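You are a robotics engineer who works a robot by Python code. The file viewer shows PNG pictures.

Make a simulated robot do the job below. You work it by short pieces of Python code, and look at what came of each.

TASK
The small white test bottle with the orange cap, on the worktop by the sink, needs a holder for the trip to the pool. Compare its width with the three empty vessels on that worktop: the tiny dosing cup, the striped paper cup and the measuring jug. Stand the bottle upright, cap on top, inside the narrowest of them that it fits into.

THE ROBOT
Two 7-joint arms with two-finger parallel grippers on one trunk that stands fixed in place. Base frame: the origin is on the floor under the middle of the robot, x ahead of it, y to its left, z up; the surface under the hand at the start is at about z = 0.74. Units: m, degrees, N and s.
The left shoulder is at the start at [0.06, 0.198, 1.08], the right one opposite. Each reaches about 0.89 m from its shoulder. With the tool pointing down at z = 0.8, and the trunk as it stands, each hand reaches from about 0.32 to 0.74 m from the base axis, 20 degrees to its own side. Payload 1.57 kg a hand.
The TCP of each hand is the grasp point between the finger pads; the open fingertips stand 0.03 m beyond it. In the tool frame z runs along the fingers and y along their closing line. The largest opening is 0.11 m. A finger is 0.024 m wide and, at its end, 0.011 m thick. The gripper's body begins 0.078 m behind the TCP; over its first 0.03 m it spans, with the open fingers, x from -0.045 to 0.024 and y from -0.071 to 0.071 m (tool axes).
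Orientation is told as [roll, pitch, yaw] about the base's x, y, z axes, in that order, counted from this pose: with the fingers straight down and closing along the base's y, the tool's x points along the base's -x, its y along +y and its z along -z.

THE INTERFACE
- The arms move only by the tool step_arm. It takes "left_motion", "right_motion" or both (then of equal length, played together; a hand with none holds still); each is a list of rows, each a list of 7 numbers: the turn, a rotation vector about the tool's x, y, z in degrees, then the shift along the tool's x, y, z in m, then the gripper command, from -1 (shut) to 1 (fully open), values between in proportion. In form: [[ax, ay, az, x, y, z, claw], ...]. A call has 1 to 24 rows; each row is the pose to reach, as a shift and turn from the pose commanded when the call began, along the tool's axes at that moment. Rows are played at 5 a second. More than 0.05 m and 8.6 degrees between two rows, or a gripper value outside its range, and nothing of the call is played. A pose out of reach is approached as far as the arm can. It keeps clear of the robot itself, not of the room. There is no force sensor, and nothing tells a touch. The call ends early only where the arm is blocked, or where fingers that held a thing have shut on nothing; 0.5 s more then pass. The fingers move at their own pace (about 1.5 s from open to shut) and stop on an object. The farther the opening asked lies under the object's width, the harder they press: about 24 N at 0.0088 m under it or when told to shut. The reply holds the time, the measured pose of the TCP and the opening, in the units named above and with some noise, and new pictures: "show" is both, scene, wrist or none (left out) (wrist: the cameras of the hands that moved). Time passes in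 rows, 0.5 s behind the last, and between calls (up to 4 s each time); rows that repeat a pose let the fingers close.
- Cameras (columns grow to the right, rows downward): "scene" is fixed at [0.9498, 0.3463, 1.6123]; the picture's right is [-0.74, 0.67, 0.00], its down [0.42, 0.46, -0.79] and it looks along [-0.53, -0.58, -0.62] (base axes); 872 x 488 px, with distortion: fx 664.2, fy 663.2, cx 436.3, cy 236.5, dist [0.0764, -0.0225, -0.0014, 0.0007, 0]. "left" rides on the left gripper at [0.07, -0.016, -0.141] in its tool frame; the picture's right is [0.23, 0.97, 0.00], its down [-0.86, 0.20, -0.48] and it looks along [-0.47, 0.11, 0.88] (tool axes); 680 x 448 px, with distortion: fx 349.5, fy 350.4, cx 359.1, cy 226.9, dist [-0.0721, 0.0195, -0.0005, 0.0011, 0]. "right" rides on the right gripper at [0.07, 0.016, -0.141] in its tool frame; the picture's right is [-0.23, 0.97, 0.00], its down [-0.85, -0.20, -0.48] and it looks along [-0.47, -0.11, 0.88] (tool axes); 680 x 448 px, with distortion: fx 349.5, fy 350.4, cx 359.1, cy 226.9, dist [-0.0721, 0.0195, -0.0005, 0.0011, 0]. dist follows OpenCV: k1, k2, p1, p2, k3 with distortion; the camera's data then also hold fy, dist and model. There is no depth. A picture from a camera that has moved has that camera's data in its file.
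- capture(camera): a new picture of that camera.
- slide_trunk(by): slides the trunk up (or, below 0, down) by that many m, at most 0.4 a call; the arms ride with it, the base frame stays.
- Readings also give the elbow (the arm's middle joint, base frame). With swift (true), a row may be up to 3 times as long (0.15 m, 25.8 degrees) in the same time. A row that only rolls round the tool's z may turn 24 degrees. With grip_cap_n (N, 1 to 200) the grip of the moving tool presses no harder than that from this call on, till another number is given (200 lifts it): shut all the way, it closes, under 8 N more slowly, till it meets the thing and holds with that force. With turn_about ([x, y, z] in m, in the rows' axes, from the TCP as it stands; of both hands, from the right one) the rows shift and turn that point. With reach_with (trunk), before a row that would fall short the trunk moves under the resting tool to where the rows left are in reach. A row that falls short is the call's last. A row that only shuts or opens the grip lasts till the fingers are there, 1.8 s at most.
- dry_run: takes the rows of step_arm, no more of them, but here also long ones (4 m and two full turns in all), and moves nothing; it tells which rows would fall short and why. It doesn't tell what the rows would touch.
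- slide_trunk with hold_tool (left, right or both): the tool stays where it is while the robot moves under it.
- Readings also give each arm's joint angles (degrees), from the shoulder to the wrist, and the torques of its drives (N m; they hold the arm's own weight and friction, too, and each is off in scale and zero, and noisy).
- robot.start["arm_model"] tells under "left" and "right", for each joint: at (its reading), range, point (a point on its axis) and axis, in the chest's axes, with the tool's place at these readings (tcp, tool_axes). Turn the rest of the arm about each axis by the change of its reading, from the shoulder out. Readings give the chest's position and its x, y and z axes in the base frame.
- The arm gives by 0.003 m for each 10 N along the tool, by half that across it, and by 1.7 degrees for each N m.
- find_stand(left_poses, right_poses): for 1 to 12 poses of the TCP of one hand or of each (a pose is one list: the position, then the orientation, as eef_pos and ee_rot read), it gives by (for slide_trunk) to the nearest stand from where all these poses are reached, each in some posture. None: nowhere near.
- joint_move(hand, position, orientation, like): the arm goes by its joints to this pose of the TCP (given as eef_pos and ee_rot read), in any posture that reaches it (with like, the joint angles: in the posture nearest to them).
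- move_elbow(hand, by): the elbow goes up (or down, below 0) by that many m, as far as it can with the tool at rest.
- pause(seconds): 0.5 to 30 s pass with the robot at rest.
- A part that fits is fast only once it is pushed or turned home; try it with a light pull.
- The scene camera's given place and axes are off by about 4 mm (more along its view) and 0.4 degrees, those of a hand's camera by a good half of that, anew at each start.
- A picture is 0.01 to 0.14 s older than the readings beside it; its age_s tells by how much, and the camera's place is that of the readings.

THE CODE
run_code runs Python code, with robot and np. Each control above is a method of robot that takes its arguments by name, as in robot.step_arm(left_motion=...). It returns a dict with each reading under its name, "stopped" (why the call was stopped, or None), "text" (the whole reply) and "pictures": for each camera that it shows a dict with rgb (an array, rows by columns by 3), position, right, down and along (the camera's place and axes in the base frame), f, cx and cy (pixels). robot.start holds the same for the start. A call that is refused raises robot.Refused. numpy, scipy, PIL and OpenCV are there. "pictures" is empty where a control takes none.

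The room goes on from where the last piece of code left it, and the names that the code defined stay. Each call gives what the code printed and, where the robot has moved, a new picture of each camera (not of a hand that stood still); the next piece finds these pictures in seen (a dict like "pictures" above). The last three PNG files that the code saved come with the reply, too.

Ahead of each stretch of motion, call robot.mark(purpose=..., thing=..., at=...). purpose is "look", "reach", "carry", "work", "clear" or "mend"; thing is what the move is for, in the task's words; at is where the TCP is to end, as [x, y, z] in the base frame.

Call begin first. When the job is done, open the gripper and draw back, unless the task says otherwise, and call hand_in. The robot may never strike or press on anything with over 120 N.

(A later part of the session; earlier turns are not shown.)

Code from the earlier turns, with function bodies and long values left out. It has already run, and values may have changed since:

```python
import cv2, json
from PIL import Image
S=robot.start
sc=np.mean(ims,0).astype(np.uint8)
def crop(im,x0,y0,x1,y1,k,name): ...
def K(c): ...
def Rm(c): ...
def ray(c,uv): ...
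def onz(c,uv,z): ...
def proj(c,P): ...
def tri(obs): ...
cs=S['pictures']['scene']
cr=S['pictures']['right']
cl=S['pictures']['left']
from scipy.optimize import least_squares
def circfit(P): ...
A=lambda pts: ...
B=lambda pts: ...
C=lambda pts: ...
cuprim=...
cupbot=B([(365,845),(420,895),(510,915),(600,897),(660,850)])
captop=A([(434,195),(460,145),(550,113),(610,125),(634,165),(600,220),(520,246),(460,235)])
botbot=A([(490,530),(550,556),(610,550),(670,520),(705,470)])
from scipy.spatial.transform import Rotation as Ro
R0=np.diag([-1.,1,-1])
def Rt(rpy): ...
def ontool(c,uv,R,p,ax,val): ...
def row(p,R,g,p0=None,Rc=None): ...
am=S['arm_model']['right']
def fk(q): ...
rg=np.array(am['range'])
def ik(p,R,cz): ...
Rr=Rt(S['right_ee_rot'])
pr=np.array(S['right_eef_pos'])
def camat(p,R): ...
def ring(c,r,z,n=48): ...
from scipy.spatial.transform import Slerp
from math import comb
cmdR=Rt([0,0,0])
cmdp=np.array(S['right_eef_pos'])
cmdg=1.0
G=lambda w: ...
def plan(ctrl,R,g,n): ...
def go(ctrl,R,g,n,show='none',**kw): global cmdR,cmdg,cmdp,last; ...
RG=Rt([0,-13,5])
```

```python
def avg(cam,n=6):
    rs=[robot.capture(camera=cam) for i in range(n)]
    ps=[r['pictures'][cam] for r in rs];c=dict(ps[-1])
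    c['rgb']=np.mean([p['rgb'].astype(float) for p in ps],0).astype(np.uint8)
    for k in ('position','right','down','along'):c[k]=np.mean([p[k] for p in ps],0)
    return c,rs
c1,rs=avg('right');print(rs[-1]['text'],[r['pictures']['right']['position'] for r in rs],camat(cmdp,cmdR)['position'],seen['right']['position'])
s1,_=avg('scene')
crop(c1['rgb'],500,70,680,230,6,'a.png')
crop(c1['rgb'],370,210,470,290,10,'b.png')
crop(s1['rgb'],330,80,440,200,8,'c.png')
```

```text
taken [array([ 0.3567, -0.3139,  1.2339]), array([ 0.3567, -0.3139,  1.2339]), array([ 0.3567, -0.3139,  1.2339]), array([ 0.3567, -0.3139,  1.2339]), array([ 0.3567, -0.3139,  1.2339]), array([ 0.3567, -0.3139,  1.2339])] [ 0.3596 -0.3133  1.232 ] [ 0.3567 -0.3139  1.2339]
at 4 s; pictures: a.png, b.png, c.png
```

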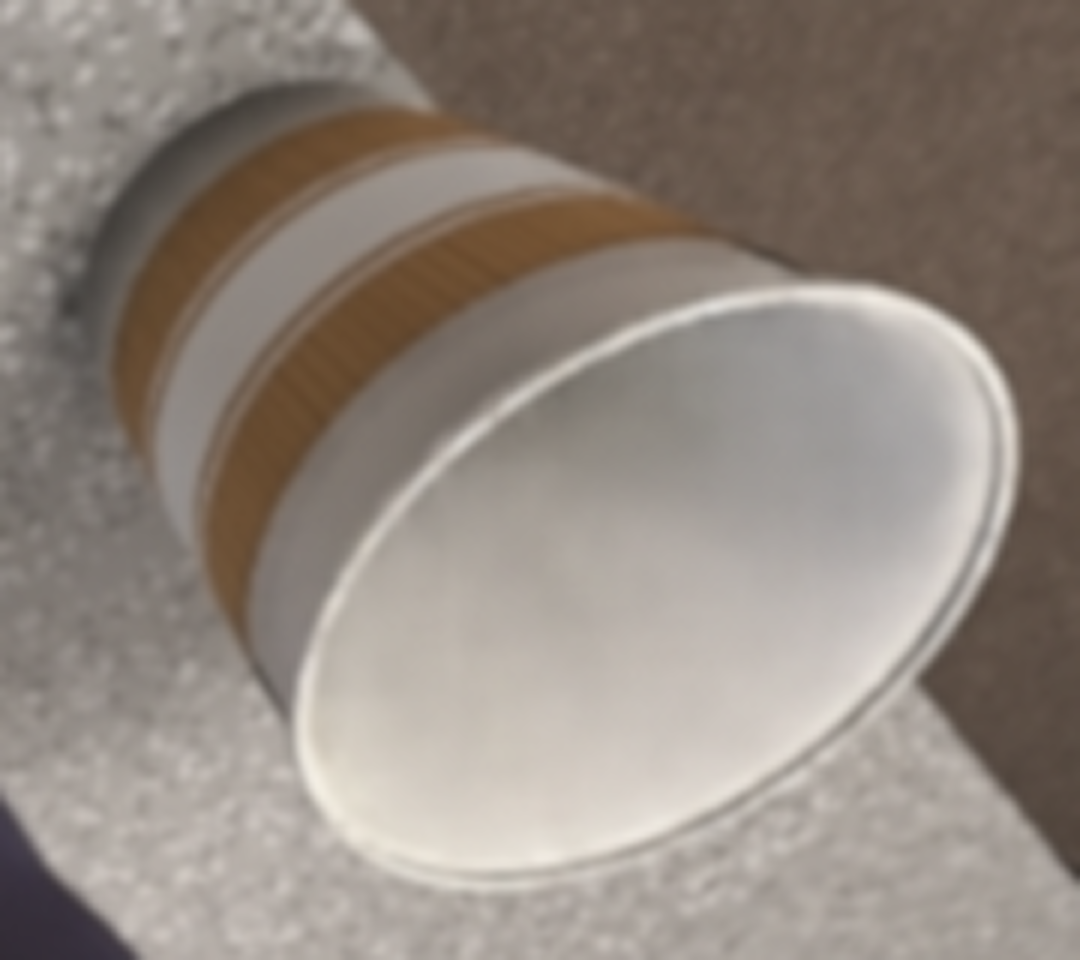

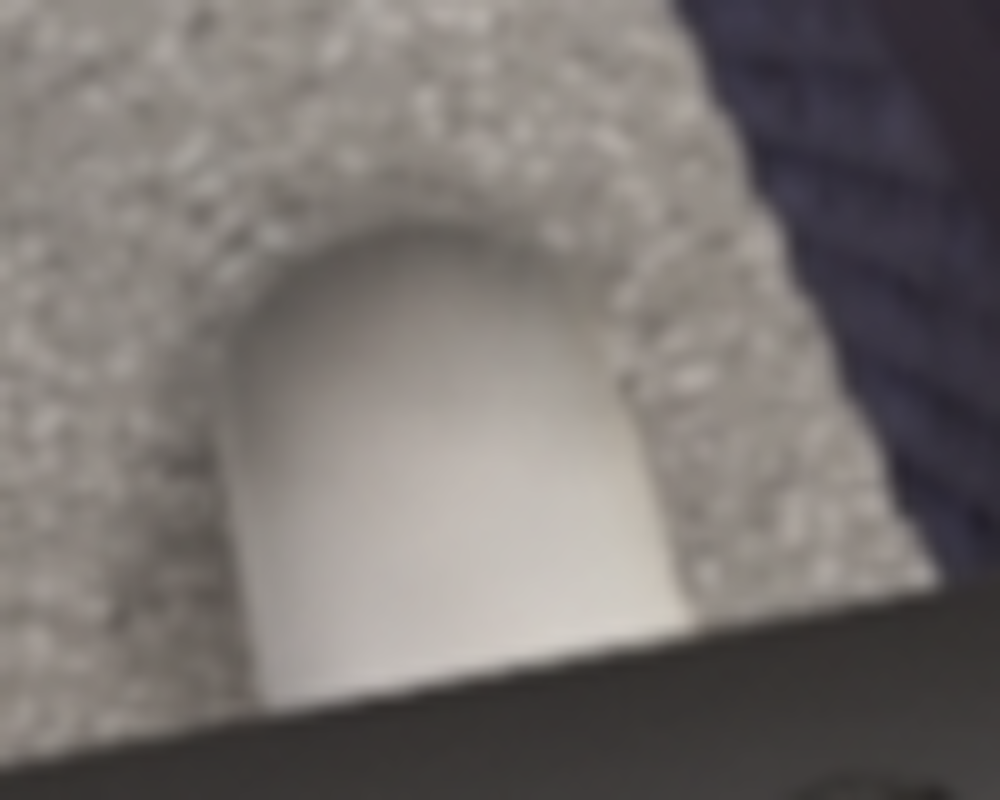

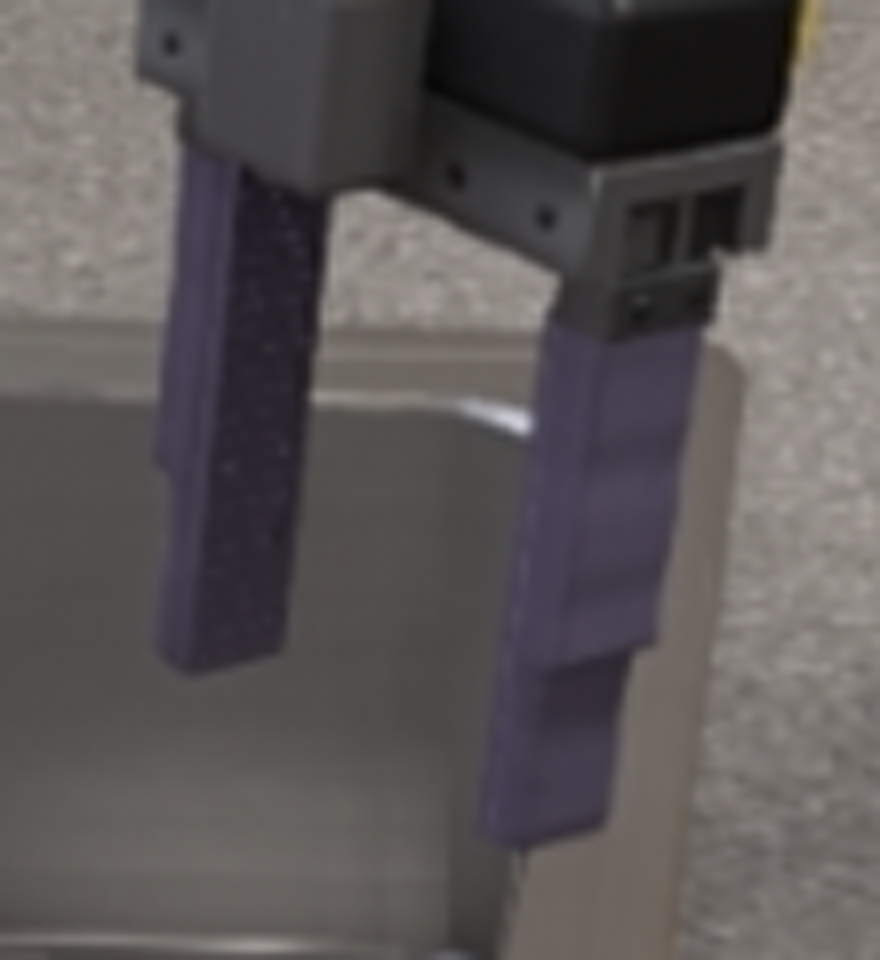

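```python
U=lambda pts,x0,y0,k:np.array(pts,float)/k+[x0,y0]-0.5+0.5/k
rim1=U([(295,730),(330,590),(430,450),(600,338),(810,283),(930,305),(1000,370),(1018,450),(985,580),(915,680),(780,788),(620,865),(480,890),(370,862),(315,800)],500,70,6)
bot1=U([(85,290),(105,215),(170,135),(240,95),(310,80),(370,88)],500,70,6)
bb1=U([(225,370),(255,300),(330,245),(420,222),(510,245),(580,300)],370,210,10)
def fit3(obs,x0):
    def f(p):
        return np.concatenate([np.hypot(*(onz(c,uv,p[2])[:,:2]-p[:2]).T)-p[3] for c,uv in obs])
    r=least_squares(f,x0);return r.x,np.std(r.fun)
print('rim',fit3([(cs,cuprim),(c1,rim1)],[0.52,-0.13,1.02,0.045]))
print('cupbot',fit3([(cs,cupbot),(c1,bot1)],[0.52,-0.13,0.91,0.03]))
print('botbot',fit3([(cs,botbot),(c1,bb1)],[0.68,-0.28,0.91,0.03]))
for z in (1.01,1.02,1.03):print(z,circfit(onz(c1,rim1,z)))
for z in (0.9,0.91,0.92):print(z,circfit(onz(c1,bot1,z)),circfit(onz(c1,bb1,z)))
print('drain',tri([(cr,(352,251)),(c1,(133,85))]),tri([(cs,(290,258)),(c1,(133,85))]))
# bottle silhouettes
def silfit(obs,x0):
    def f(p):
        o=[]
        for c,uv in obs:
            d=ray(c,uv)[:,:2];d/=np.linalg.norm(d,axis=1)[:,None];v=p[:2]-c['position'][:2]
            o+=list(np.abs(d[:,0]*v[1]-d[:,1]*v[0])-p[2])
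        return o
    r=least_squares(f,x0);return r.x,r.fun
sil0=A([(432,300),(450,395),(472,490),(672,250),(690,345),(708,440)]);sil1=U([(222,440),(240,560),(262,690),(625,400),(660,510),(692,610)],370,210,10)
print(silfit([(cs,sil0),(c1,sil1)],[0.685,-0.276,0.026]))
p=np.array(last['right_eef_pos']);R=Rt(last['right_ee_rot']);w=0.0742/2
print((proj(cs,[p+R@np.array(v) for v in ([-.012,-w,.03],[.012,-w,.03],[-.012,w+.011,.03],[.012,w+.011,.03],[-.012,w,.03])])-[330,80]+0.5)*8)
```

```text
rim (array([ 0.5224, -0.1316,  1.0208,  0.0455]), np.float64(0.0012884146851068078))
cupbot (array([ 0.5228, -0.1315,  0.907 ,  0.0286]), np.float64(0.0006344329507648352))
botbot (array([ 0.6858, -0.2747,  0.9109,  0.0249]), np.float64(0.0007321596974132485))
1.01 (array([ 0.532 , -0.1233,  0.0476]), np.float64(0.0004756754540614974))
1.02 (array([ 0.5242, -0.1318,  0.0455]), np.float64(0.000454430458346376))
1.03 (array([ 0.5163, -0.1403,  0.0434]), np.float64(0.0004331854626312578))
0.9 (array([ 0.5277, -0.1277,  0.03  ]), np.float64(0.00020990360010444717)) (array([ 0.6952, -0.2736,  0.0244]), np.float64(0.0004322675170063314))
0.91 (array([ 0.5226, -0.1333,  0.0291]), np.float64(0.00020361717901716729)) (array([ 0.685 , -0.2748,  0.0237]), np.float64(0.00041932149972548756))
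0.92 (array([ 0.5175, -0.1389,  0.0282]), np.float64(0.00019733075792987694)) (array([ 0.6749, -0.276 ,  0.023 ]), np.float64(0.00040637548244470197))
drain (array([ 0.4736, -0.6179,  0.7424]), [array([-0.2,  0.4]), array([ 0.2, -0.5])]) (array([ 0.4744, -0.6189,  0.7429]), [array([0.3, 0.2]), array([-0.3,  0.4])])
(array([ 0.6853, -0.2743,  0.0262]), array([-0.0004,  0.0006,  0.0007,  0.0003,  0.0004,  0.0005, -0.0005,
       -0.0002, -0.0002, -0.0007, -0.0004, -0.0001]))
[[191.0356 691.036 ]
 [287.3984 667.0922]
 [512.5787 867.5214]
 [607.7056 839.254 ]
 [469.37   843.8188]]
at 4 s; pictures: none, as the robot has not moved
```

```python
robot.mark(purpose='reach',thing='small white test bottle with the orange cap',at=[0.67,-0.276,1.062])
go([[0.58,-0.28,1.11],[0.655,-0.277,1.105],[0.67,-0.276,1.062]],RG,G(0.064),10)
```

```text
None {'right_eef_pos': [0.6689, -0.2758, 1.0618], 'right_ee_rot': [0.0, -12.9, 4.8], 'right_opening': 0.0649, 'right_joint angles': [14.2, 39.6, 27.3, 56.6, -37.7, 77.3, 4.0], 'right_joint torques': [-5.42, -16.4, 3.54, -5.87, -0.14, -0.53, 0.11], 'right_elbow': [0.277, -0.3085, 1.2694], "right joints allow a turn about the tool's z of": [180.0, -180.0], 'chest position': [0.0025, -0.0012, 1.08]}
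at 6 s; pictures: scene, right
```

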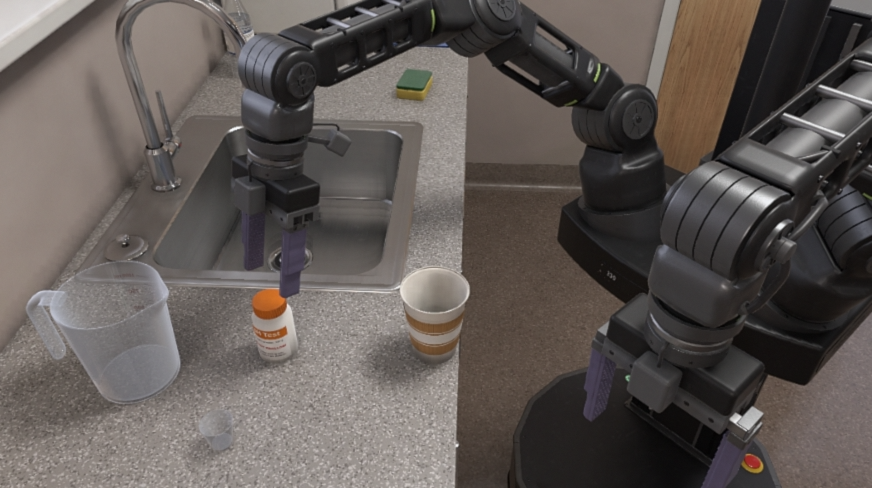

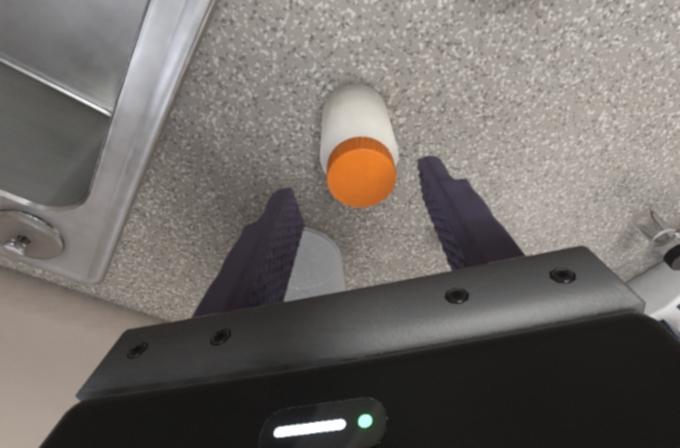

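```python
c2,_=avg('right');s2,_=avg('scene');l2=last
crop(c2['rgb'],270,70,460,230,6,'a.png')
crop(s2['rgb'],220,220,330,370,7,'b.png')
```

```text
at 6 s; pictures: a.png, b.png
```

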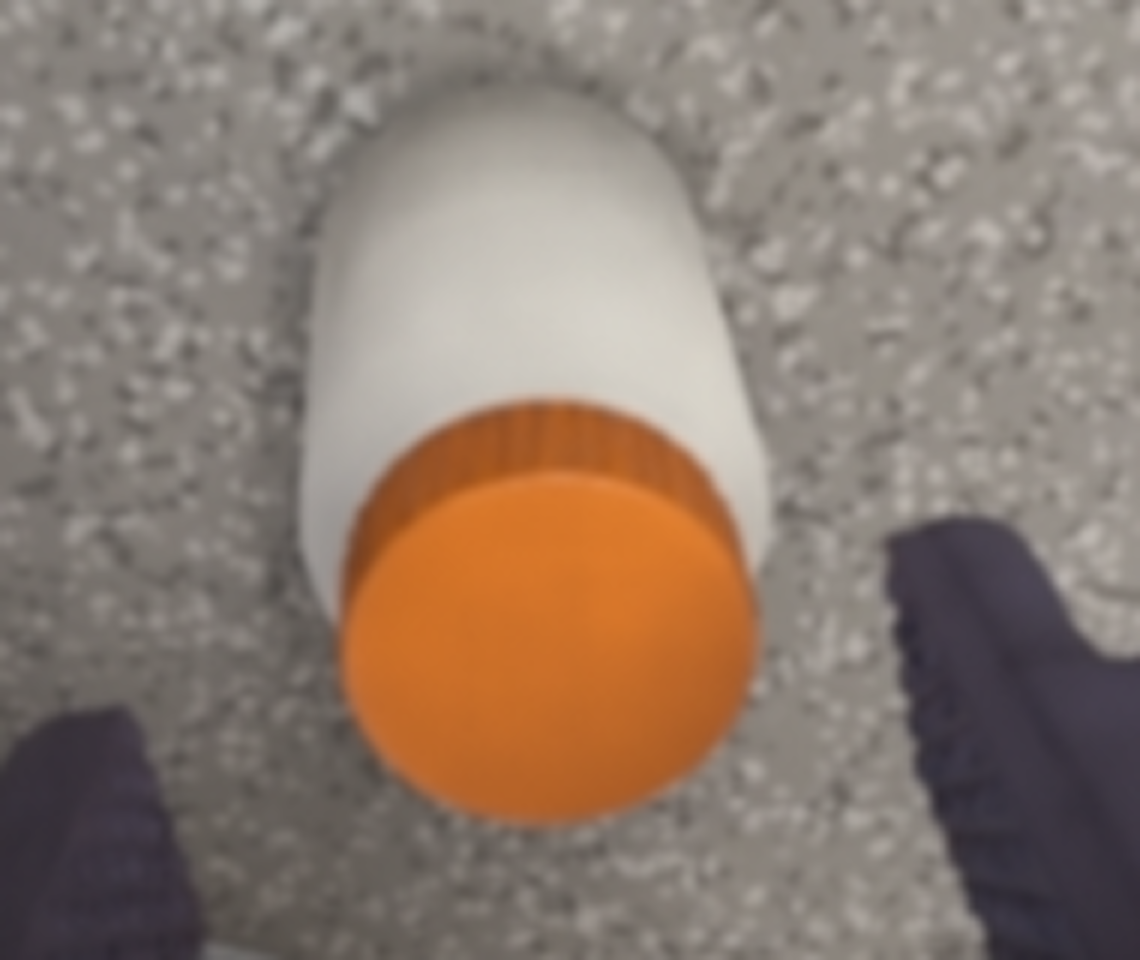

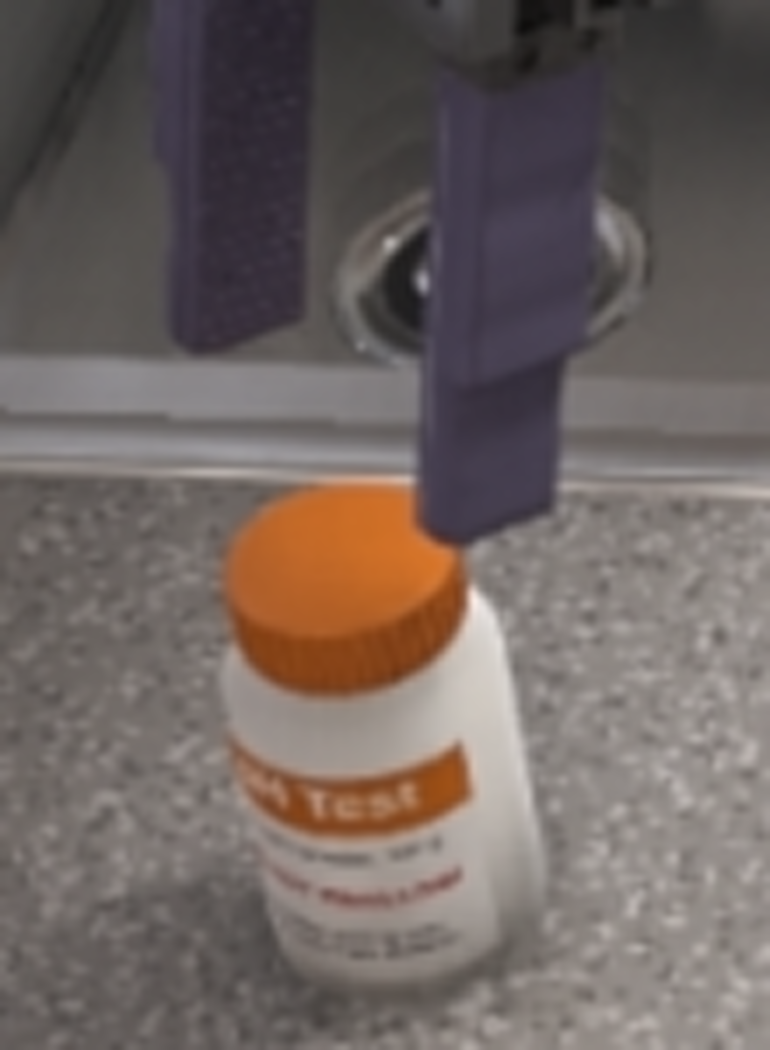

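```python
V=lambda p:U(p,270,70,6)
cap2=V([(341,660),(365,575),(440,502),(560,470),(670,495),(738,560),(758,630),(730,725),(650,800),(540,828),(440,805),(370,745)])
capb2=V([(350,550),(385,480),(460,420),(550,398),(640,420),(705,475)])
capb0=A([(452,262),(485,290),(525,297),(580,283),(625,248)])
print('cap',fit3([(cs,captop),(c2,cap2)],[0.685,-0.275,1.0,0.02]))
print('capbottom',fit3([(cs,capb0),(c2,capb2)],[0.685,-0.275,1.0,0.02]))
for z in (0.995,1.0,1.005,1.01):print(z,circfit(onz(c2,cap2,z)),circfit(onz(cs,captop,z)))
for z in (0.98,0.985,0.99):print(z,circfit(onz(c2,capb2,z)))
sil2=V([(315,270),(307,380),(300,490),(705,240),(735,350),(762,460)])
print(silfit([(cs,sil0),(c2,sil2)],[0.685,-0.276,0.026]))
bb2=V([(335,190),(400,120),(500,78),(580,88),(650,135),(685,190)])
print('bot',fit3([(c1,bb1),(c2,bb2)],[0.685,-0.275,0.91,0.02]),fit3([(cs,botbot),(c2,bb2)],[0.685,-0.275,0.91,0.02]))
p=np.array(last['right_eef_pos']);R=Rt(last['right_ee_rot']);w=0.0649/2
print((proj(cs,[p+R@np.array(v) for v in ([-.012,-w,.03],[.012,-w,.03],[-.012,w+.011,.03],[.012,w+.011,.03],[-.012,w,.03])])-[220,220]+0.5)*7)
print((proj(c2,[p+R@np.array(v) for v in ([.012,-w,.03],[.012,w,.03],[.012,w+.011,.03],[.012,-w-.011,.03])])-[270,70]+0.5)*6)
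```

```text
cap (array([ 0.6858, -0.2734,  1.0072,  0.0211]), np.float64(0.0005808843222260327))
capbottom (array([ 0.686 , -0.2737,  0.9908,  0.02  ]), np.float64(0.00022983936619418082))
0.995 (array([ 0.6943, -0.2742,  0.0225]), np.float64(0.0002500083052896769)) (array([ 0.6799, -0.2851,  0.0217]), np.float64(0.00018880579231834196))
1.0 (array([ 0.691 , -0.274 ,  0.0219]), np.float64(0.00024339082764833874)) (array([ 0.6821, -0.28  ,  0.0215]), np.float64(0.00018727650516201343))
1.005 (array([ 0.6877, -0.2739,  0.0213]), np.float64(0.0002367733500070036)) (array([ 0.6843, -0.2749,  0.0213]), np.float64(0.00018574721800571165))
1.01 (array([ 0.6844, -0.2737,  0.0207]), np.float64(0.0002301558723656828)) (array([ 0.6865, -0.2698,  0.0211]), np.float64(0.00018421793084940214))
0.98 (array([ 0.6932, -0.274 ,  0.0216]), np.float64(0.00018461718909647745))
0.985 (array([ 0.6902, -0.2739,  0.0211]), np.float64(0.00018009003879984354))
0.99 (array([ 0.6872, -0.2737,  0.0206]), np.float64(0.00017556288850319697))
(array([ 0.6856, -0.2739,  0.0262]), array([-0.0004,  0.0005,  0.0007,  0.0004,  0.0004,  0.0005, -0.0003,
       -0.0003, -0.0004, -0.0001, -0.0003, -0.0008]))
bot (array([ 0.6857, -0.2741,  0.9106,  0.0247]), np.float64(0.0007000986804840723)) (array([ 0.6863, -0.2737,  0.9136,  0.0261]), np.float64(0.0003248957097369614))
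[[202.565  368.3334]
 [312.1103 330.192 ]
 [451.2654 559.2124]
 [560.6418 515.4071]
 [413.8198 530.427 ]]
[[ 141.505   676.7767]
 [ 879.6689  510.6953]
 [1009.7181  482.0951]
 [  22.8187  704.0833]]
at 6 s; pictures: none, as the robot has not moved
```

```python
pg=np.array([0.6818,-0.2743,1.0205])
robot.mark(purpose='reach',thing='small white test bottle with the orange cap',at=pg.tolist())
rows,_=plan([pg],RG,G(0.058),5)
rows.append(row(pg,RG,-1))
last=robot.step_arm(right_motion=rows,grip_cap_n=20)
cmdp=pg;cmdg=-1
print(last['text'])
```

```text
time: 8.8
left_eef_pos: [0.5492, 0.1973, 1.0862]
left_ee_rot: [0.1, 0.2, 0.0]
left_opening: 0.1101
left_joint angles: [-35.8, 28.1, -37.2, 77.3, -3.6, 80.3, 2.4]
left_joint torques: [-5.39, -11.0, 0.09, -8.06, 0.01, 0.11, -0.19]
left_elbow: [0.2083, 0.2112, 1.3522]
right_eef_pos: [0.6796, -0.2742, 1.0214]
right_ee_rot: [0.1, -13.2, 4.8]
right_opening: 0.0423
right_joint angles: [15.1, 42.1, 26.0, 58.9, -38.3, 72.1, 4.8]
right_joint torques: [-5.77, -16.04, 3.73, -6.3, -0.02, -0.32, 0.04]
right_elbow: [0.2865, -0.3103, 1.2566]
right joints allow a turn about the tool's z of: [180.0, -180.0]
trunk travel left (down, up): [-0.528, 0.062]
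chest position: [0.0025, -0.0012, 1.08]
chest axes: [[1.0, 0.0, -0.0022], [0.0, 1.0, 0.0004], [0.0022, -0.0004, 1.0]]
at 9 s; pictures: scene, right
```

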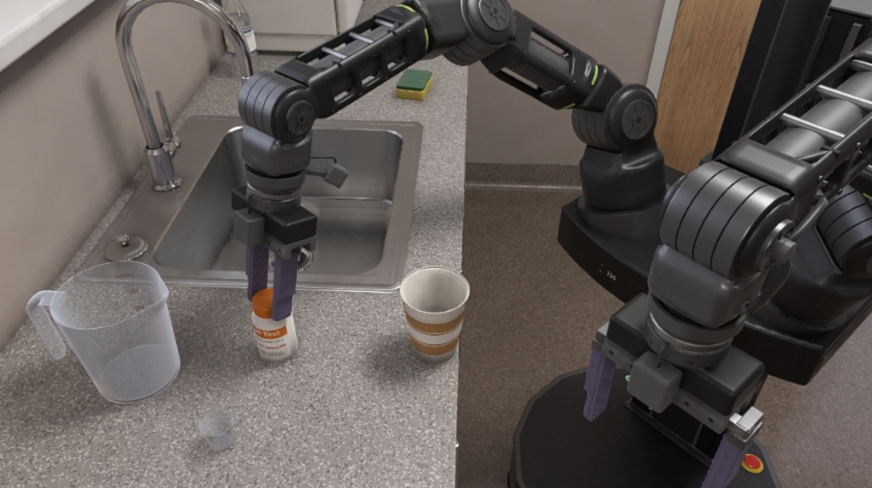

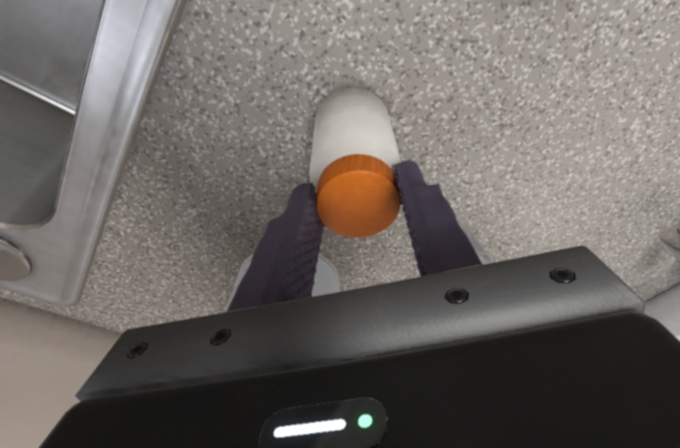

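```python
c3,_=avg('right');s3,_=avg('scene');l3=last
crop(c3['rgb'],270,70,460,250,5,'a.png')
crop(s3['rgb'],220,240,330,370,7,'b.png')
off=np.array(l3['right_eef_pos'])-[0.686,-0.2738,0.911]
cup=np.array([0.523,-0.1315])
pover=np.r_[cup+off[:2],1.021+0.018+off[2]]
ctrl=[[0.68,-0.274,1.12],[0.63,-0.23,1.18],[0.55,-0.16,1.175],pover]
rows,ps=plan(ctrl,RG,-1,16)
for p in ps:
    b=p-off;print(b,round(np.linalg.norm(b[:2]-cup)-0.0455-0.026,3),round(b[2]-1.021,3))
print(robot.dry_run(right_motion=rows)['text'])
```

```text
[ 0.6881 -0.2739  0.913 ] 0.147 -0.108
[ 0.6877 -0.2736  0.9217] 0.146 -0.099
[ 0.6864 -0.2727  0.9356] 0.144 -0.085
[ 0.6833 -0.2701  0.9541] 0.14 -0.067
[ 0.6773 -0.265   0.9757] 0.133 -0.045
[ 0.6671 -0.2563  0.9983] 0.119 -0.023
[ 0.6524 -0.2436  1.0192] 0.1 -0.002
[ 0.6339 -0.2275  1.0358] 0.075 0.015
[ 0.6133 -0.2095  1.0471] 0.048 0.026
[ 0.5922 -0.1912  1.0531] 0.02 0.032
[ 0.5724 -0.174   1.0545] -0.006 0.033
[ 0.555  -0.1589  1.0526] -0.029 0.032
[ 0.541  -0.1469  1.0487] -0.048 0.028
[ 0.5309 -0.1382  1.0441] -0.061 0.023
[ 0.525  -0.1331  1.0404] -0.069 0.019
[ 0.523  -0.1315  1.039 ] -0.072 0.018
every row is in reach
at 9 s; pictures: scene, a.png, b.png
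```

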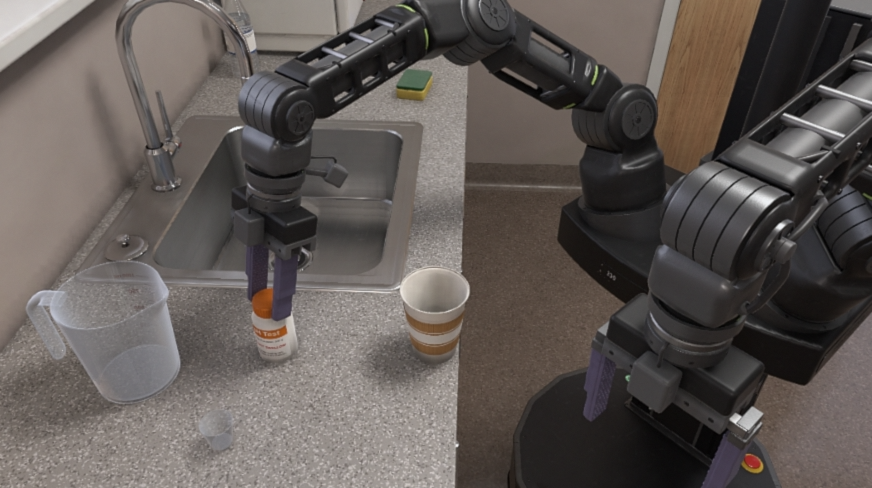

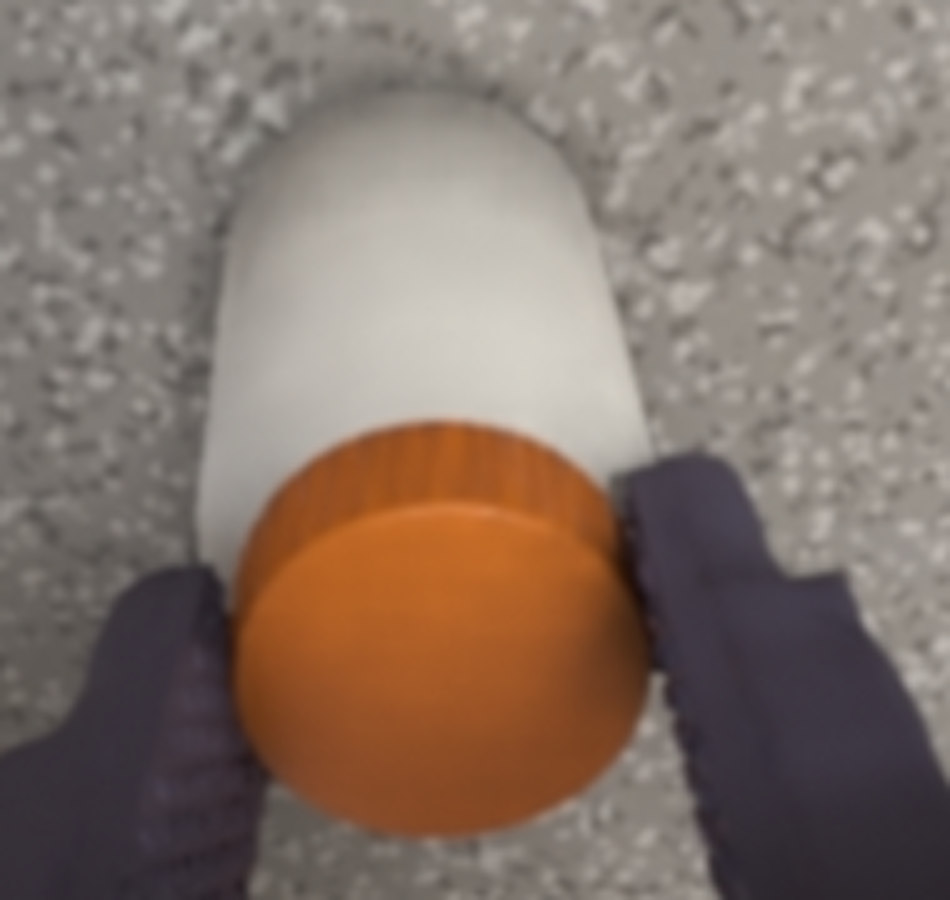

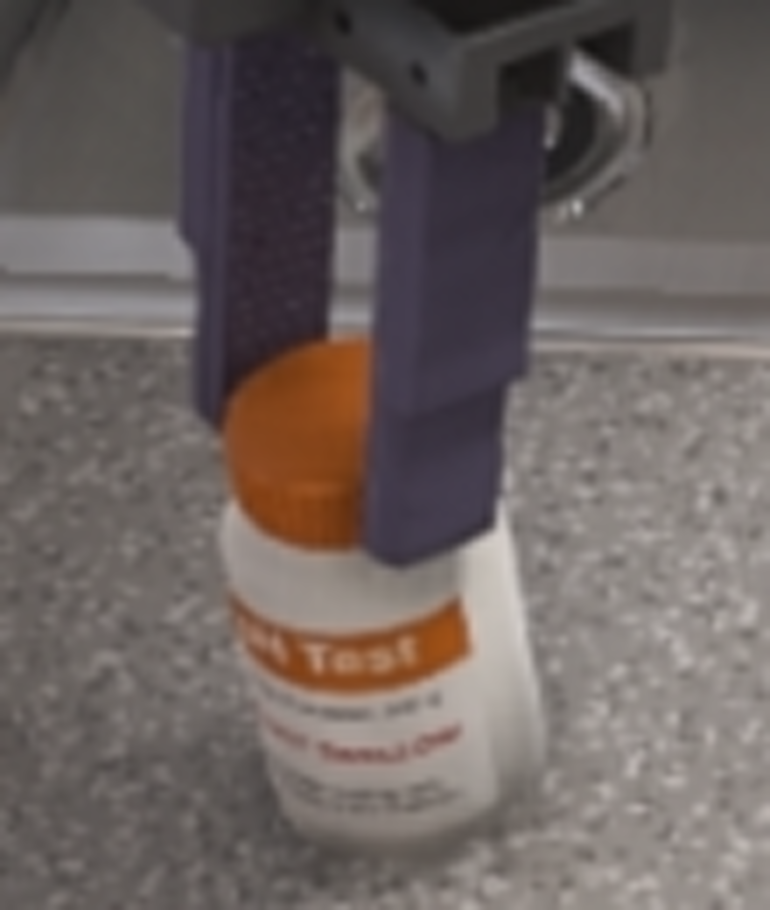

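```python
robot.mark(purpose='carry',thing='test bottle to the striped paper cup',at=pover.tolist())
go(ctrl,RG,-1,16)
c4,_=avg('right');s4,_=avg('scene');l4=last
crop(c4['rgb'],260,20,460,250,5,'a.png')
crop(s4['rgb'],380,160,500,380,5,'b.png')
```

```text
stopped in row 8 (right hand): the held thing left the tool; the commanded pose is now the measured one {'right_eef_pos': [0.6432, -0.2449, 1.1286], 'right_ee_rot': [-0.3, -13.1, 4.8], 'right_opening': 0.0202, 'right_joint angles': [-3.7, 32.1, 3.4, 56.5, -22.2, 80.5, 0.9], 'right_joint torques': [-5.11, -14.27, 1.97, -7.09, -0.22, -0.47, 0.14], 'right_elbow': [0.2523, -0.2697, 1.3123], "right joints allow a turn about the tool's z of": [180.0, -170.0], 'chest position': [0.0022, 0.0004, 1.081]}
at 11 s; pictures: scene, right, a.png, b.png
```

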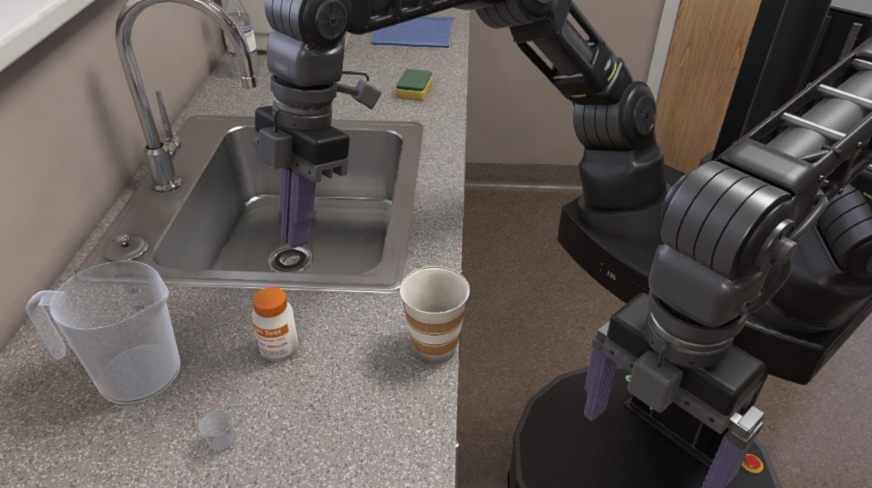

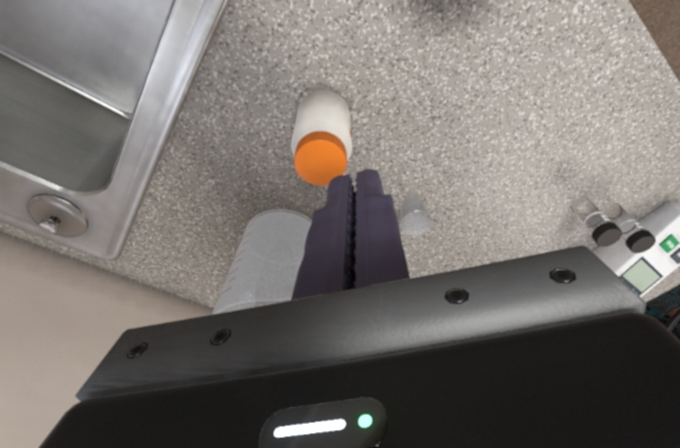

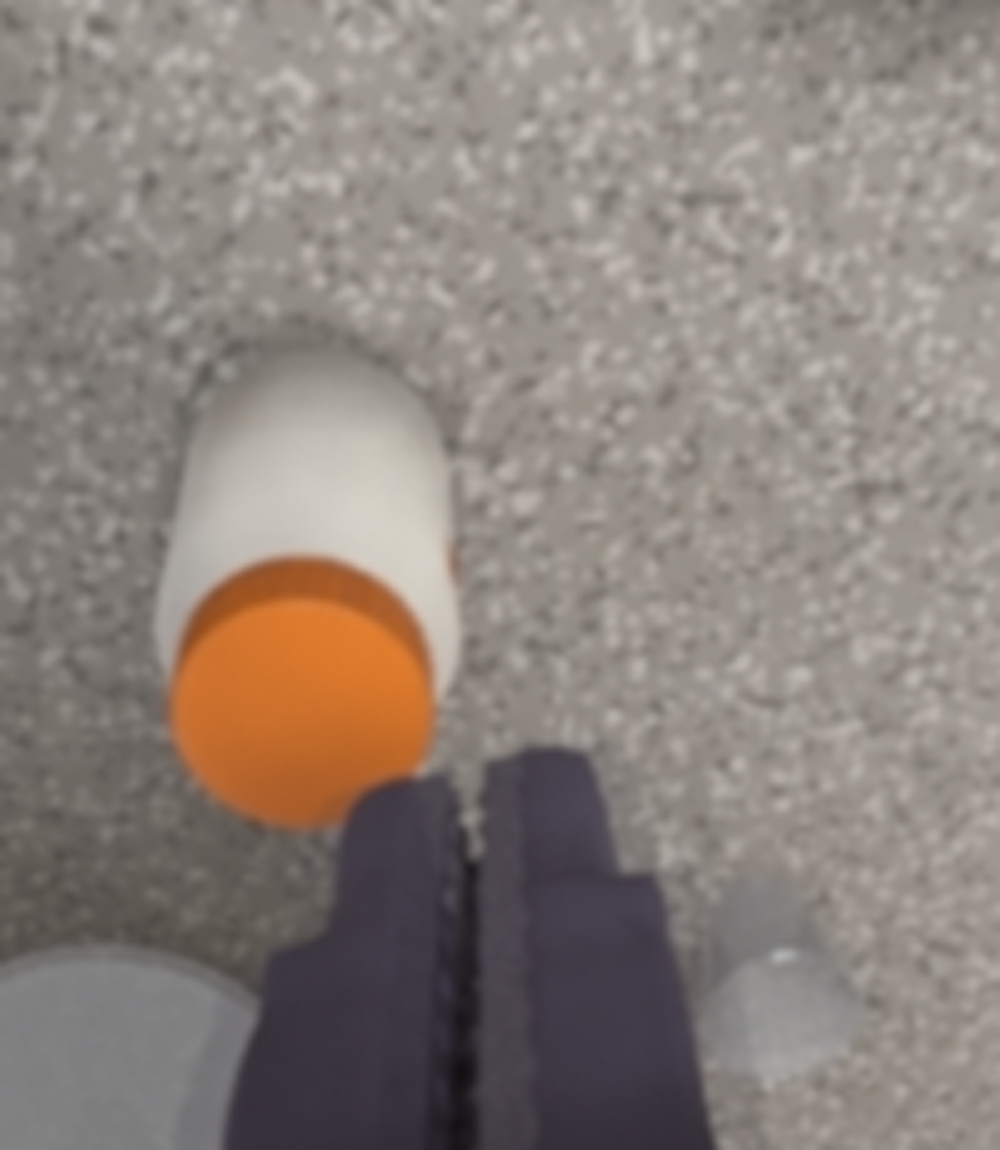

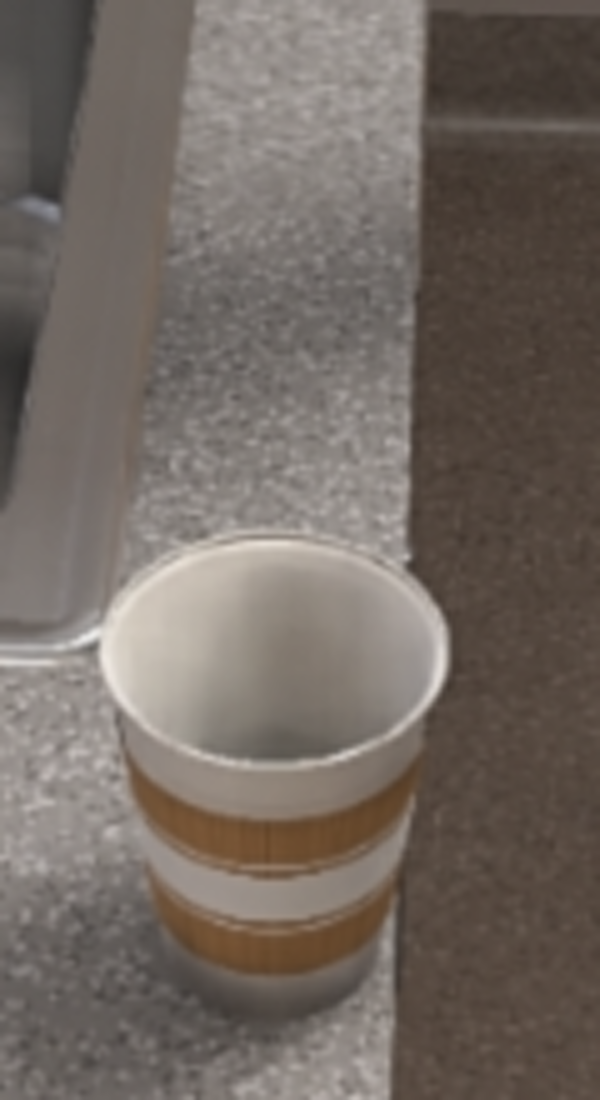

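```python
print(l2['time'],l3['time'],l4['text'])
def toolpose(c):
    M=Rm(c)@Rm(c3).T;R=M@Rt(l3['right_ee_rot'])
    return c['position']+M@(np.array(l3['right_eef_pos'])-c3['position']),Ro.from_matrix(R@R0).as_euler('xyz',degrees=True)
print(toolpose(c4),toolpose(c2),toolpose(c1))
cap4=U([(171,715),(190,655),(240,612),(305,597),(370,612),(420,660),(435,715),(420,768),(340,822),(295,829),(235,812),(190,770)],260,20,5)
for z in (1.005,1.0065,1.008):print(z,circfit(onz(c4,cap4,z)))
cap3=U([(235,670),(262,590),(340,528),(450,503),(550,525),(625,590),(648,670),(615,755),(540,818),(430,838),(330,810),(262,750)],270,70,5)
print(fit3([(c2,cap2),(c3,cap3)],[0.685,-0.275,1.0,0.02]),circfit(onz(c3,cap3,1.0065)))
a=np.hstack([cv2.resize(s[275:370,235:315],None,fx=7,fy=7,interpolation=cv2.INTER_CUBIC) for s in (sc,s4['rgb'])]);Image.fromarray(a).save('a.png')
crop(cl['rgb'],170,135,270,250,9,'b.png')
```

```text
6.2 8.8 time: 10.7
left_eef_pos: [0.5491, 0.1974, 1.0858]
left_ee_rot: [0.1, 0.2, 0.0]
left_opening: 0.1101
left_joint angles: [-35.8, 28.0, -37.2, 77.6, -3.6, 80.1, 2.5]
left_joint torques: [-5.76, -11.49, 0.13, -8.13, -0.06, 0.12, -0.13]
left_elbow: [0.2117, 0.2097, 1.3551]
right_eef_pos: [0.6432, -0.2449, 1.1286]
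right_ee_rot: [-0.3, -13.1, 4.8]
right_opening: 0.0202
right_joint angles: [-3.7, 32.1, 3.4, 56.5, -22.2, 80.5, 0.9]
right_joint torques: [-5.11, -14.27, 1.97, -7.09, -0.22, -0.47, 0.14]
right_elbow: [0.2523, -0.2697, 1.3123]
right joints allow a turn about the tool's z of: [180.0, -170.0]
trunk travel left (down, up): [-0.529, 0.061]
chest position: [0.0022, 0.0004, 1.081]
chest axes: [[1.0, -0.0001, -0.0024], [0.0001, 1.0, 0.0003], [0.0024, -0.0003, 1.0]]
stopped in row 8 (right hand): the held thing left the tool; the commanded pose is now the measured one
(array([ 0.6414, -0.2452,  1.1291]), array([ -0.094 , -12.898 ,   4.8293])) (array([ 0.6683, -0.2762,  1.0613]), array([  0.1774, -12.9696,   4.8236])) (array([ 0.4562, -0.3218,  1.1115]), array([  0.1691, -13.0893,   4.8728]))
1.005 (array([ 0.6845, -0.2762,  0.0213]), np.float64(0.0003403157574150201))
1.0065 (array([ 0.6836, -0.276 ,  0.0212]), np.float64(0.00033824710834252925))
1.008 (array([ 0.6827, -0.2757,  0.021 ]), np.float64(0.0003361784592700254))
(array([ 0.6858, -0.2739,  1.008 ,  0.0207]), np.float64(0.00038592643915864313)) (array([ 0.687 , -0.2742,  0.0207]), np.float64(0.00030444458610954335))
at 11 s; pictures: a.png, b.png
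```

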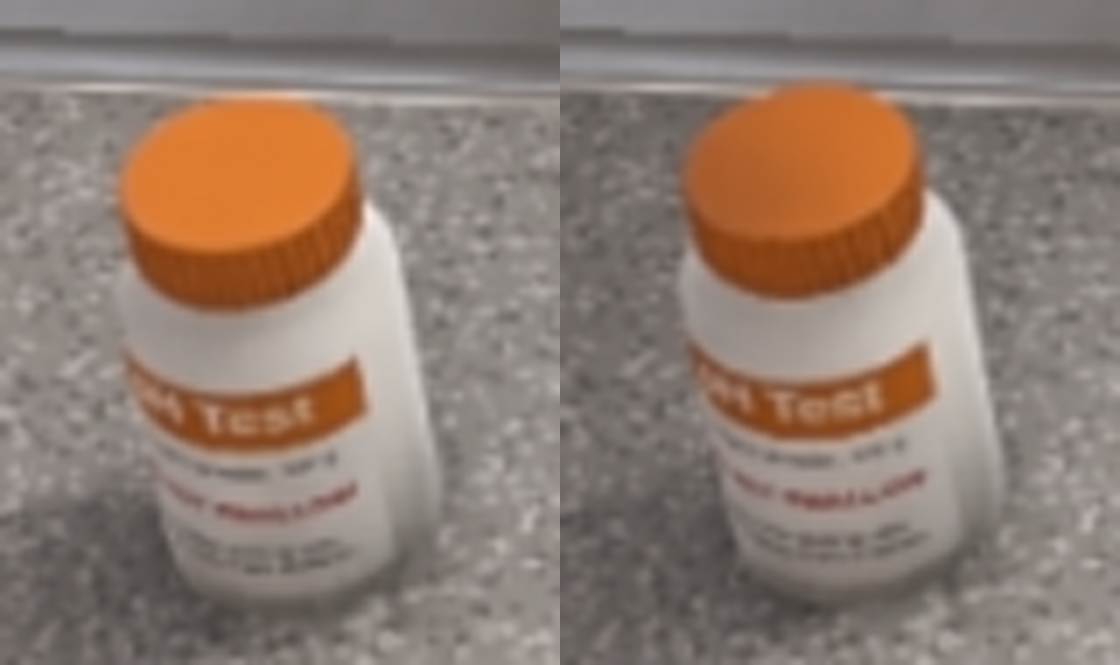

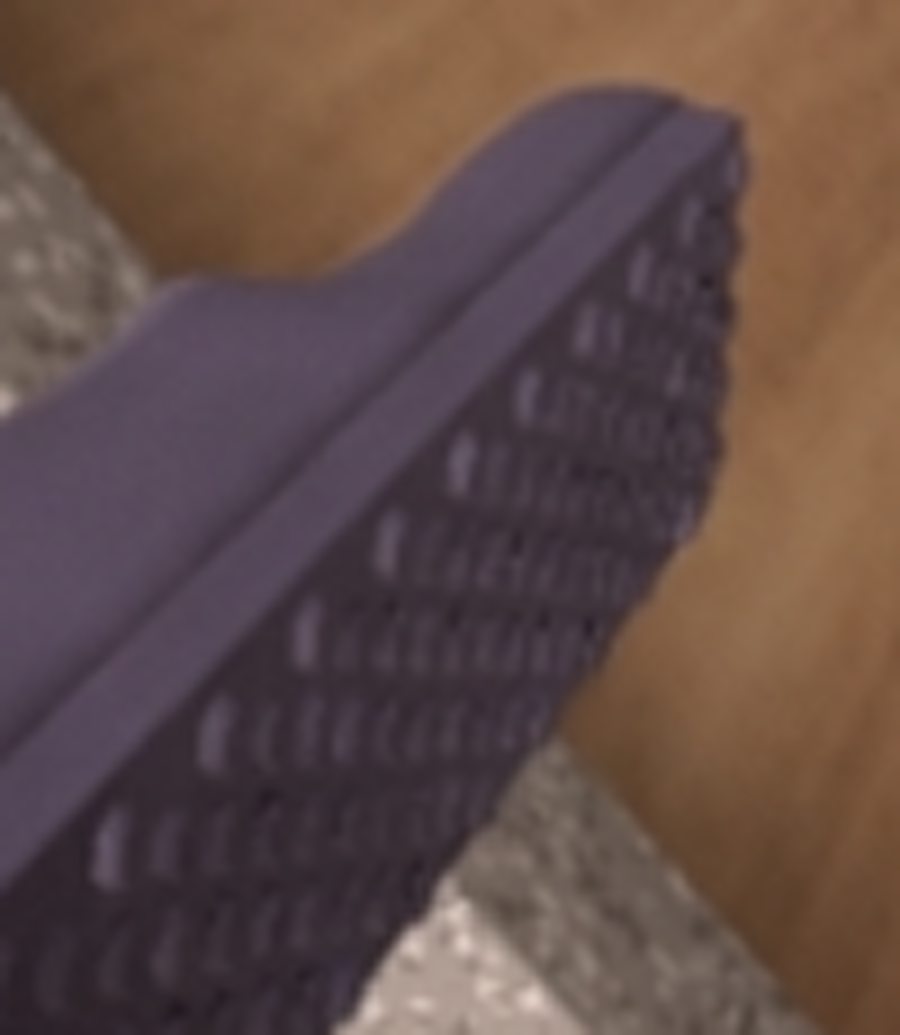

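```python
cmdp=np.array([0.6428,-0.245,1.1288]);cmdR=Rt([-0.2,-13.0,4.9]);cmdg=G(0.064)
pg=np.array([0.680,-0.2763,1.018])
robot.mark(purpose='mend',thing='small white test bottle with the orange cap',at=pg.tolist())
go([[0.665,-0.272,1.10],[0.675,-0.2765,1.07],pg],RG,G(0.064),12,grip_cap_n=200)
c5,_=avg('right');s5,_=avg('scene');print(toolpose(c5))
crop(c5['rgb'],260,70,470,260,5,'a.png')
crop(s5['rgb'],220,240,330,370,7,'b.png')
```

```text
None {'right_eef_pos': [0.6795, -0.276, 1.0191], 'right_ee_rot': [0.0, -13.1, 4.8], 'right_opening': 0.0642, 'right_joint angles': [2.9, 40.2, 2.2, 59.3, -21.2, 67.6, -2.7], 'right_joint torques': [-5.95, -16.46, 1.56, -7.04, -0.13, -0.51, 0.1], 'right_elbow': [0.2853, -0.2793, 1.2784], "right joints allow a turn about the tool's z of": [190.0, -180.0], 'chest position': [0.0021, 0.0004, 1.081]}
(array([ 0.6781, -0.277 ,  1.0177]), array([  0.0418, -13.2354,   4.8479]))
at 14 s; pictures: scene, right, a.png, b.png
```

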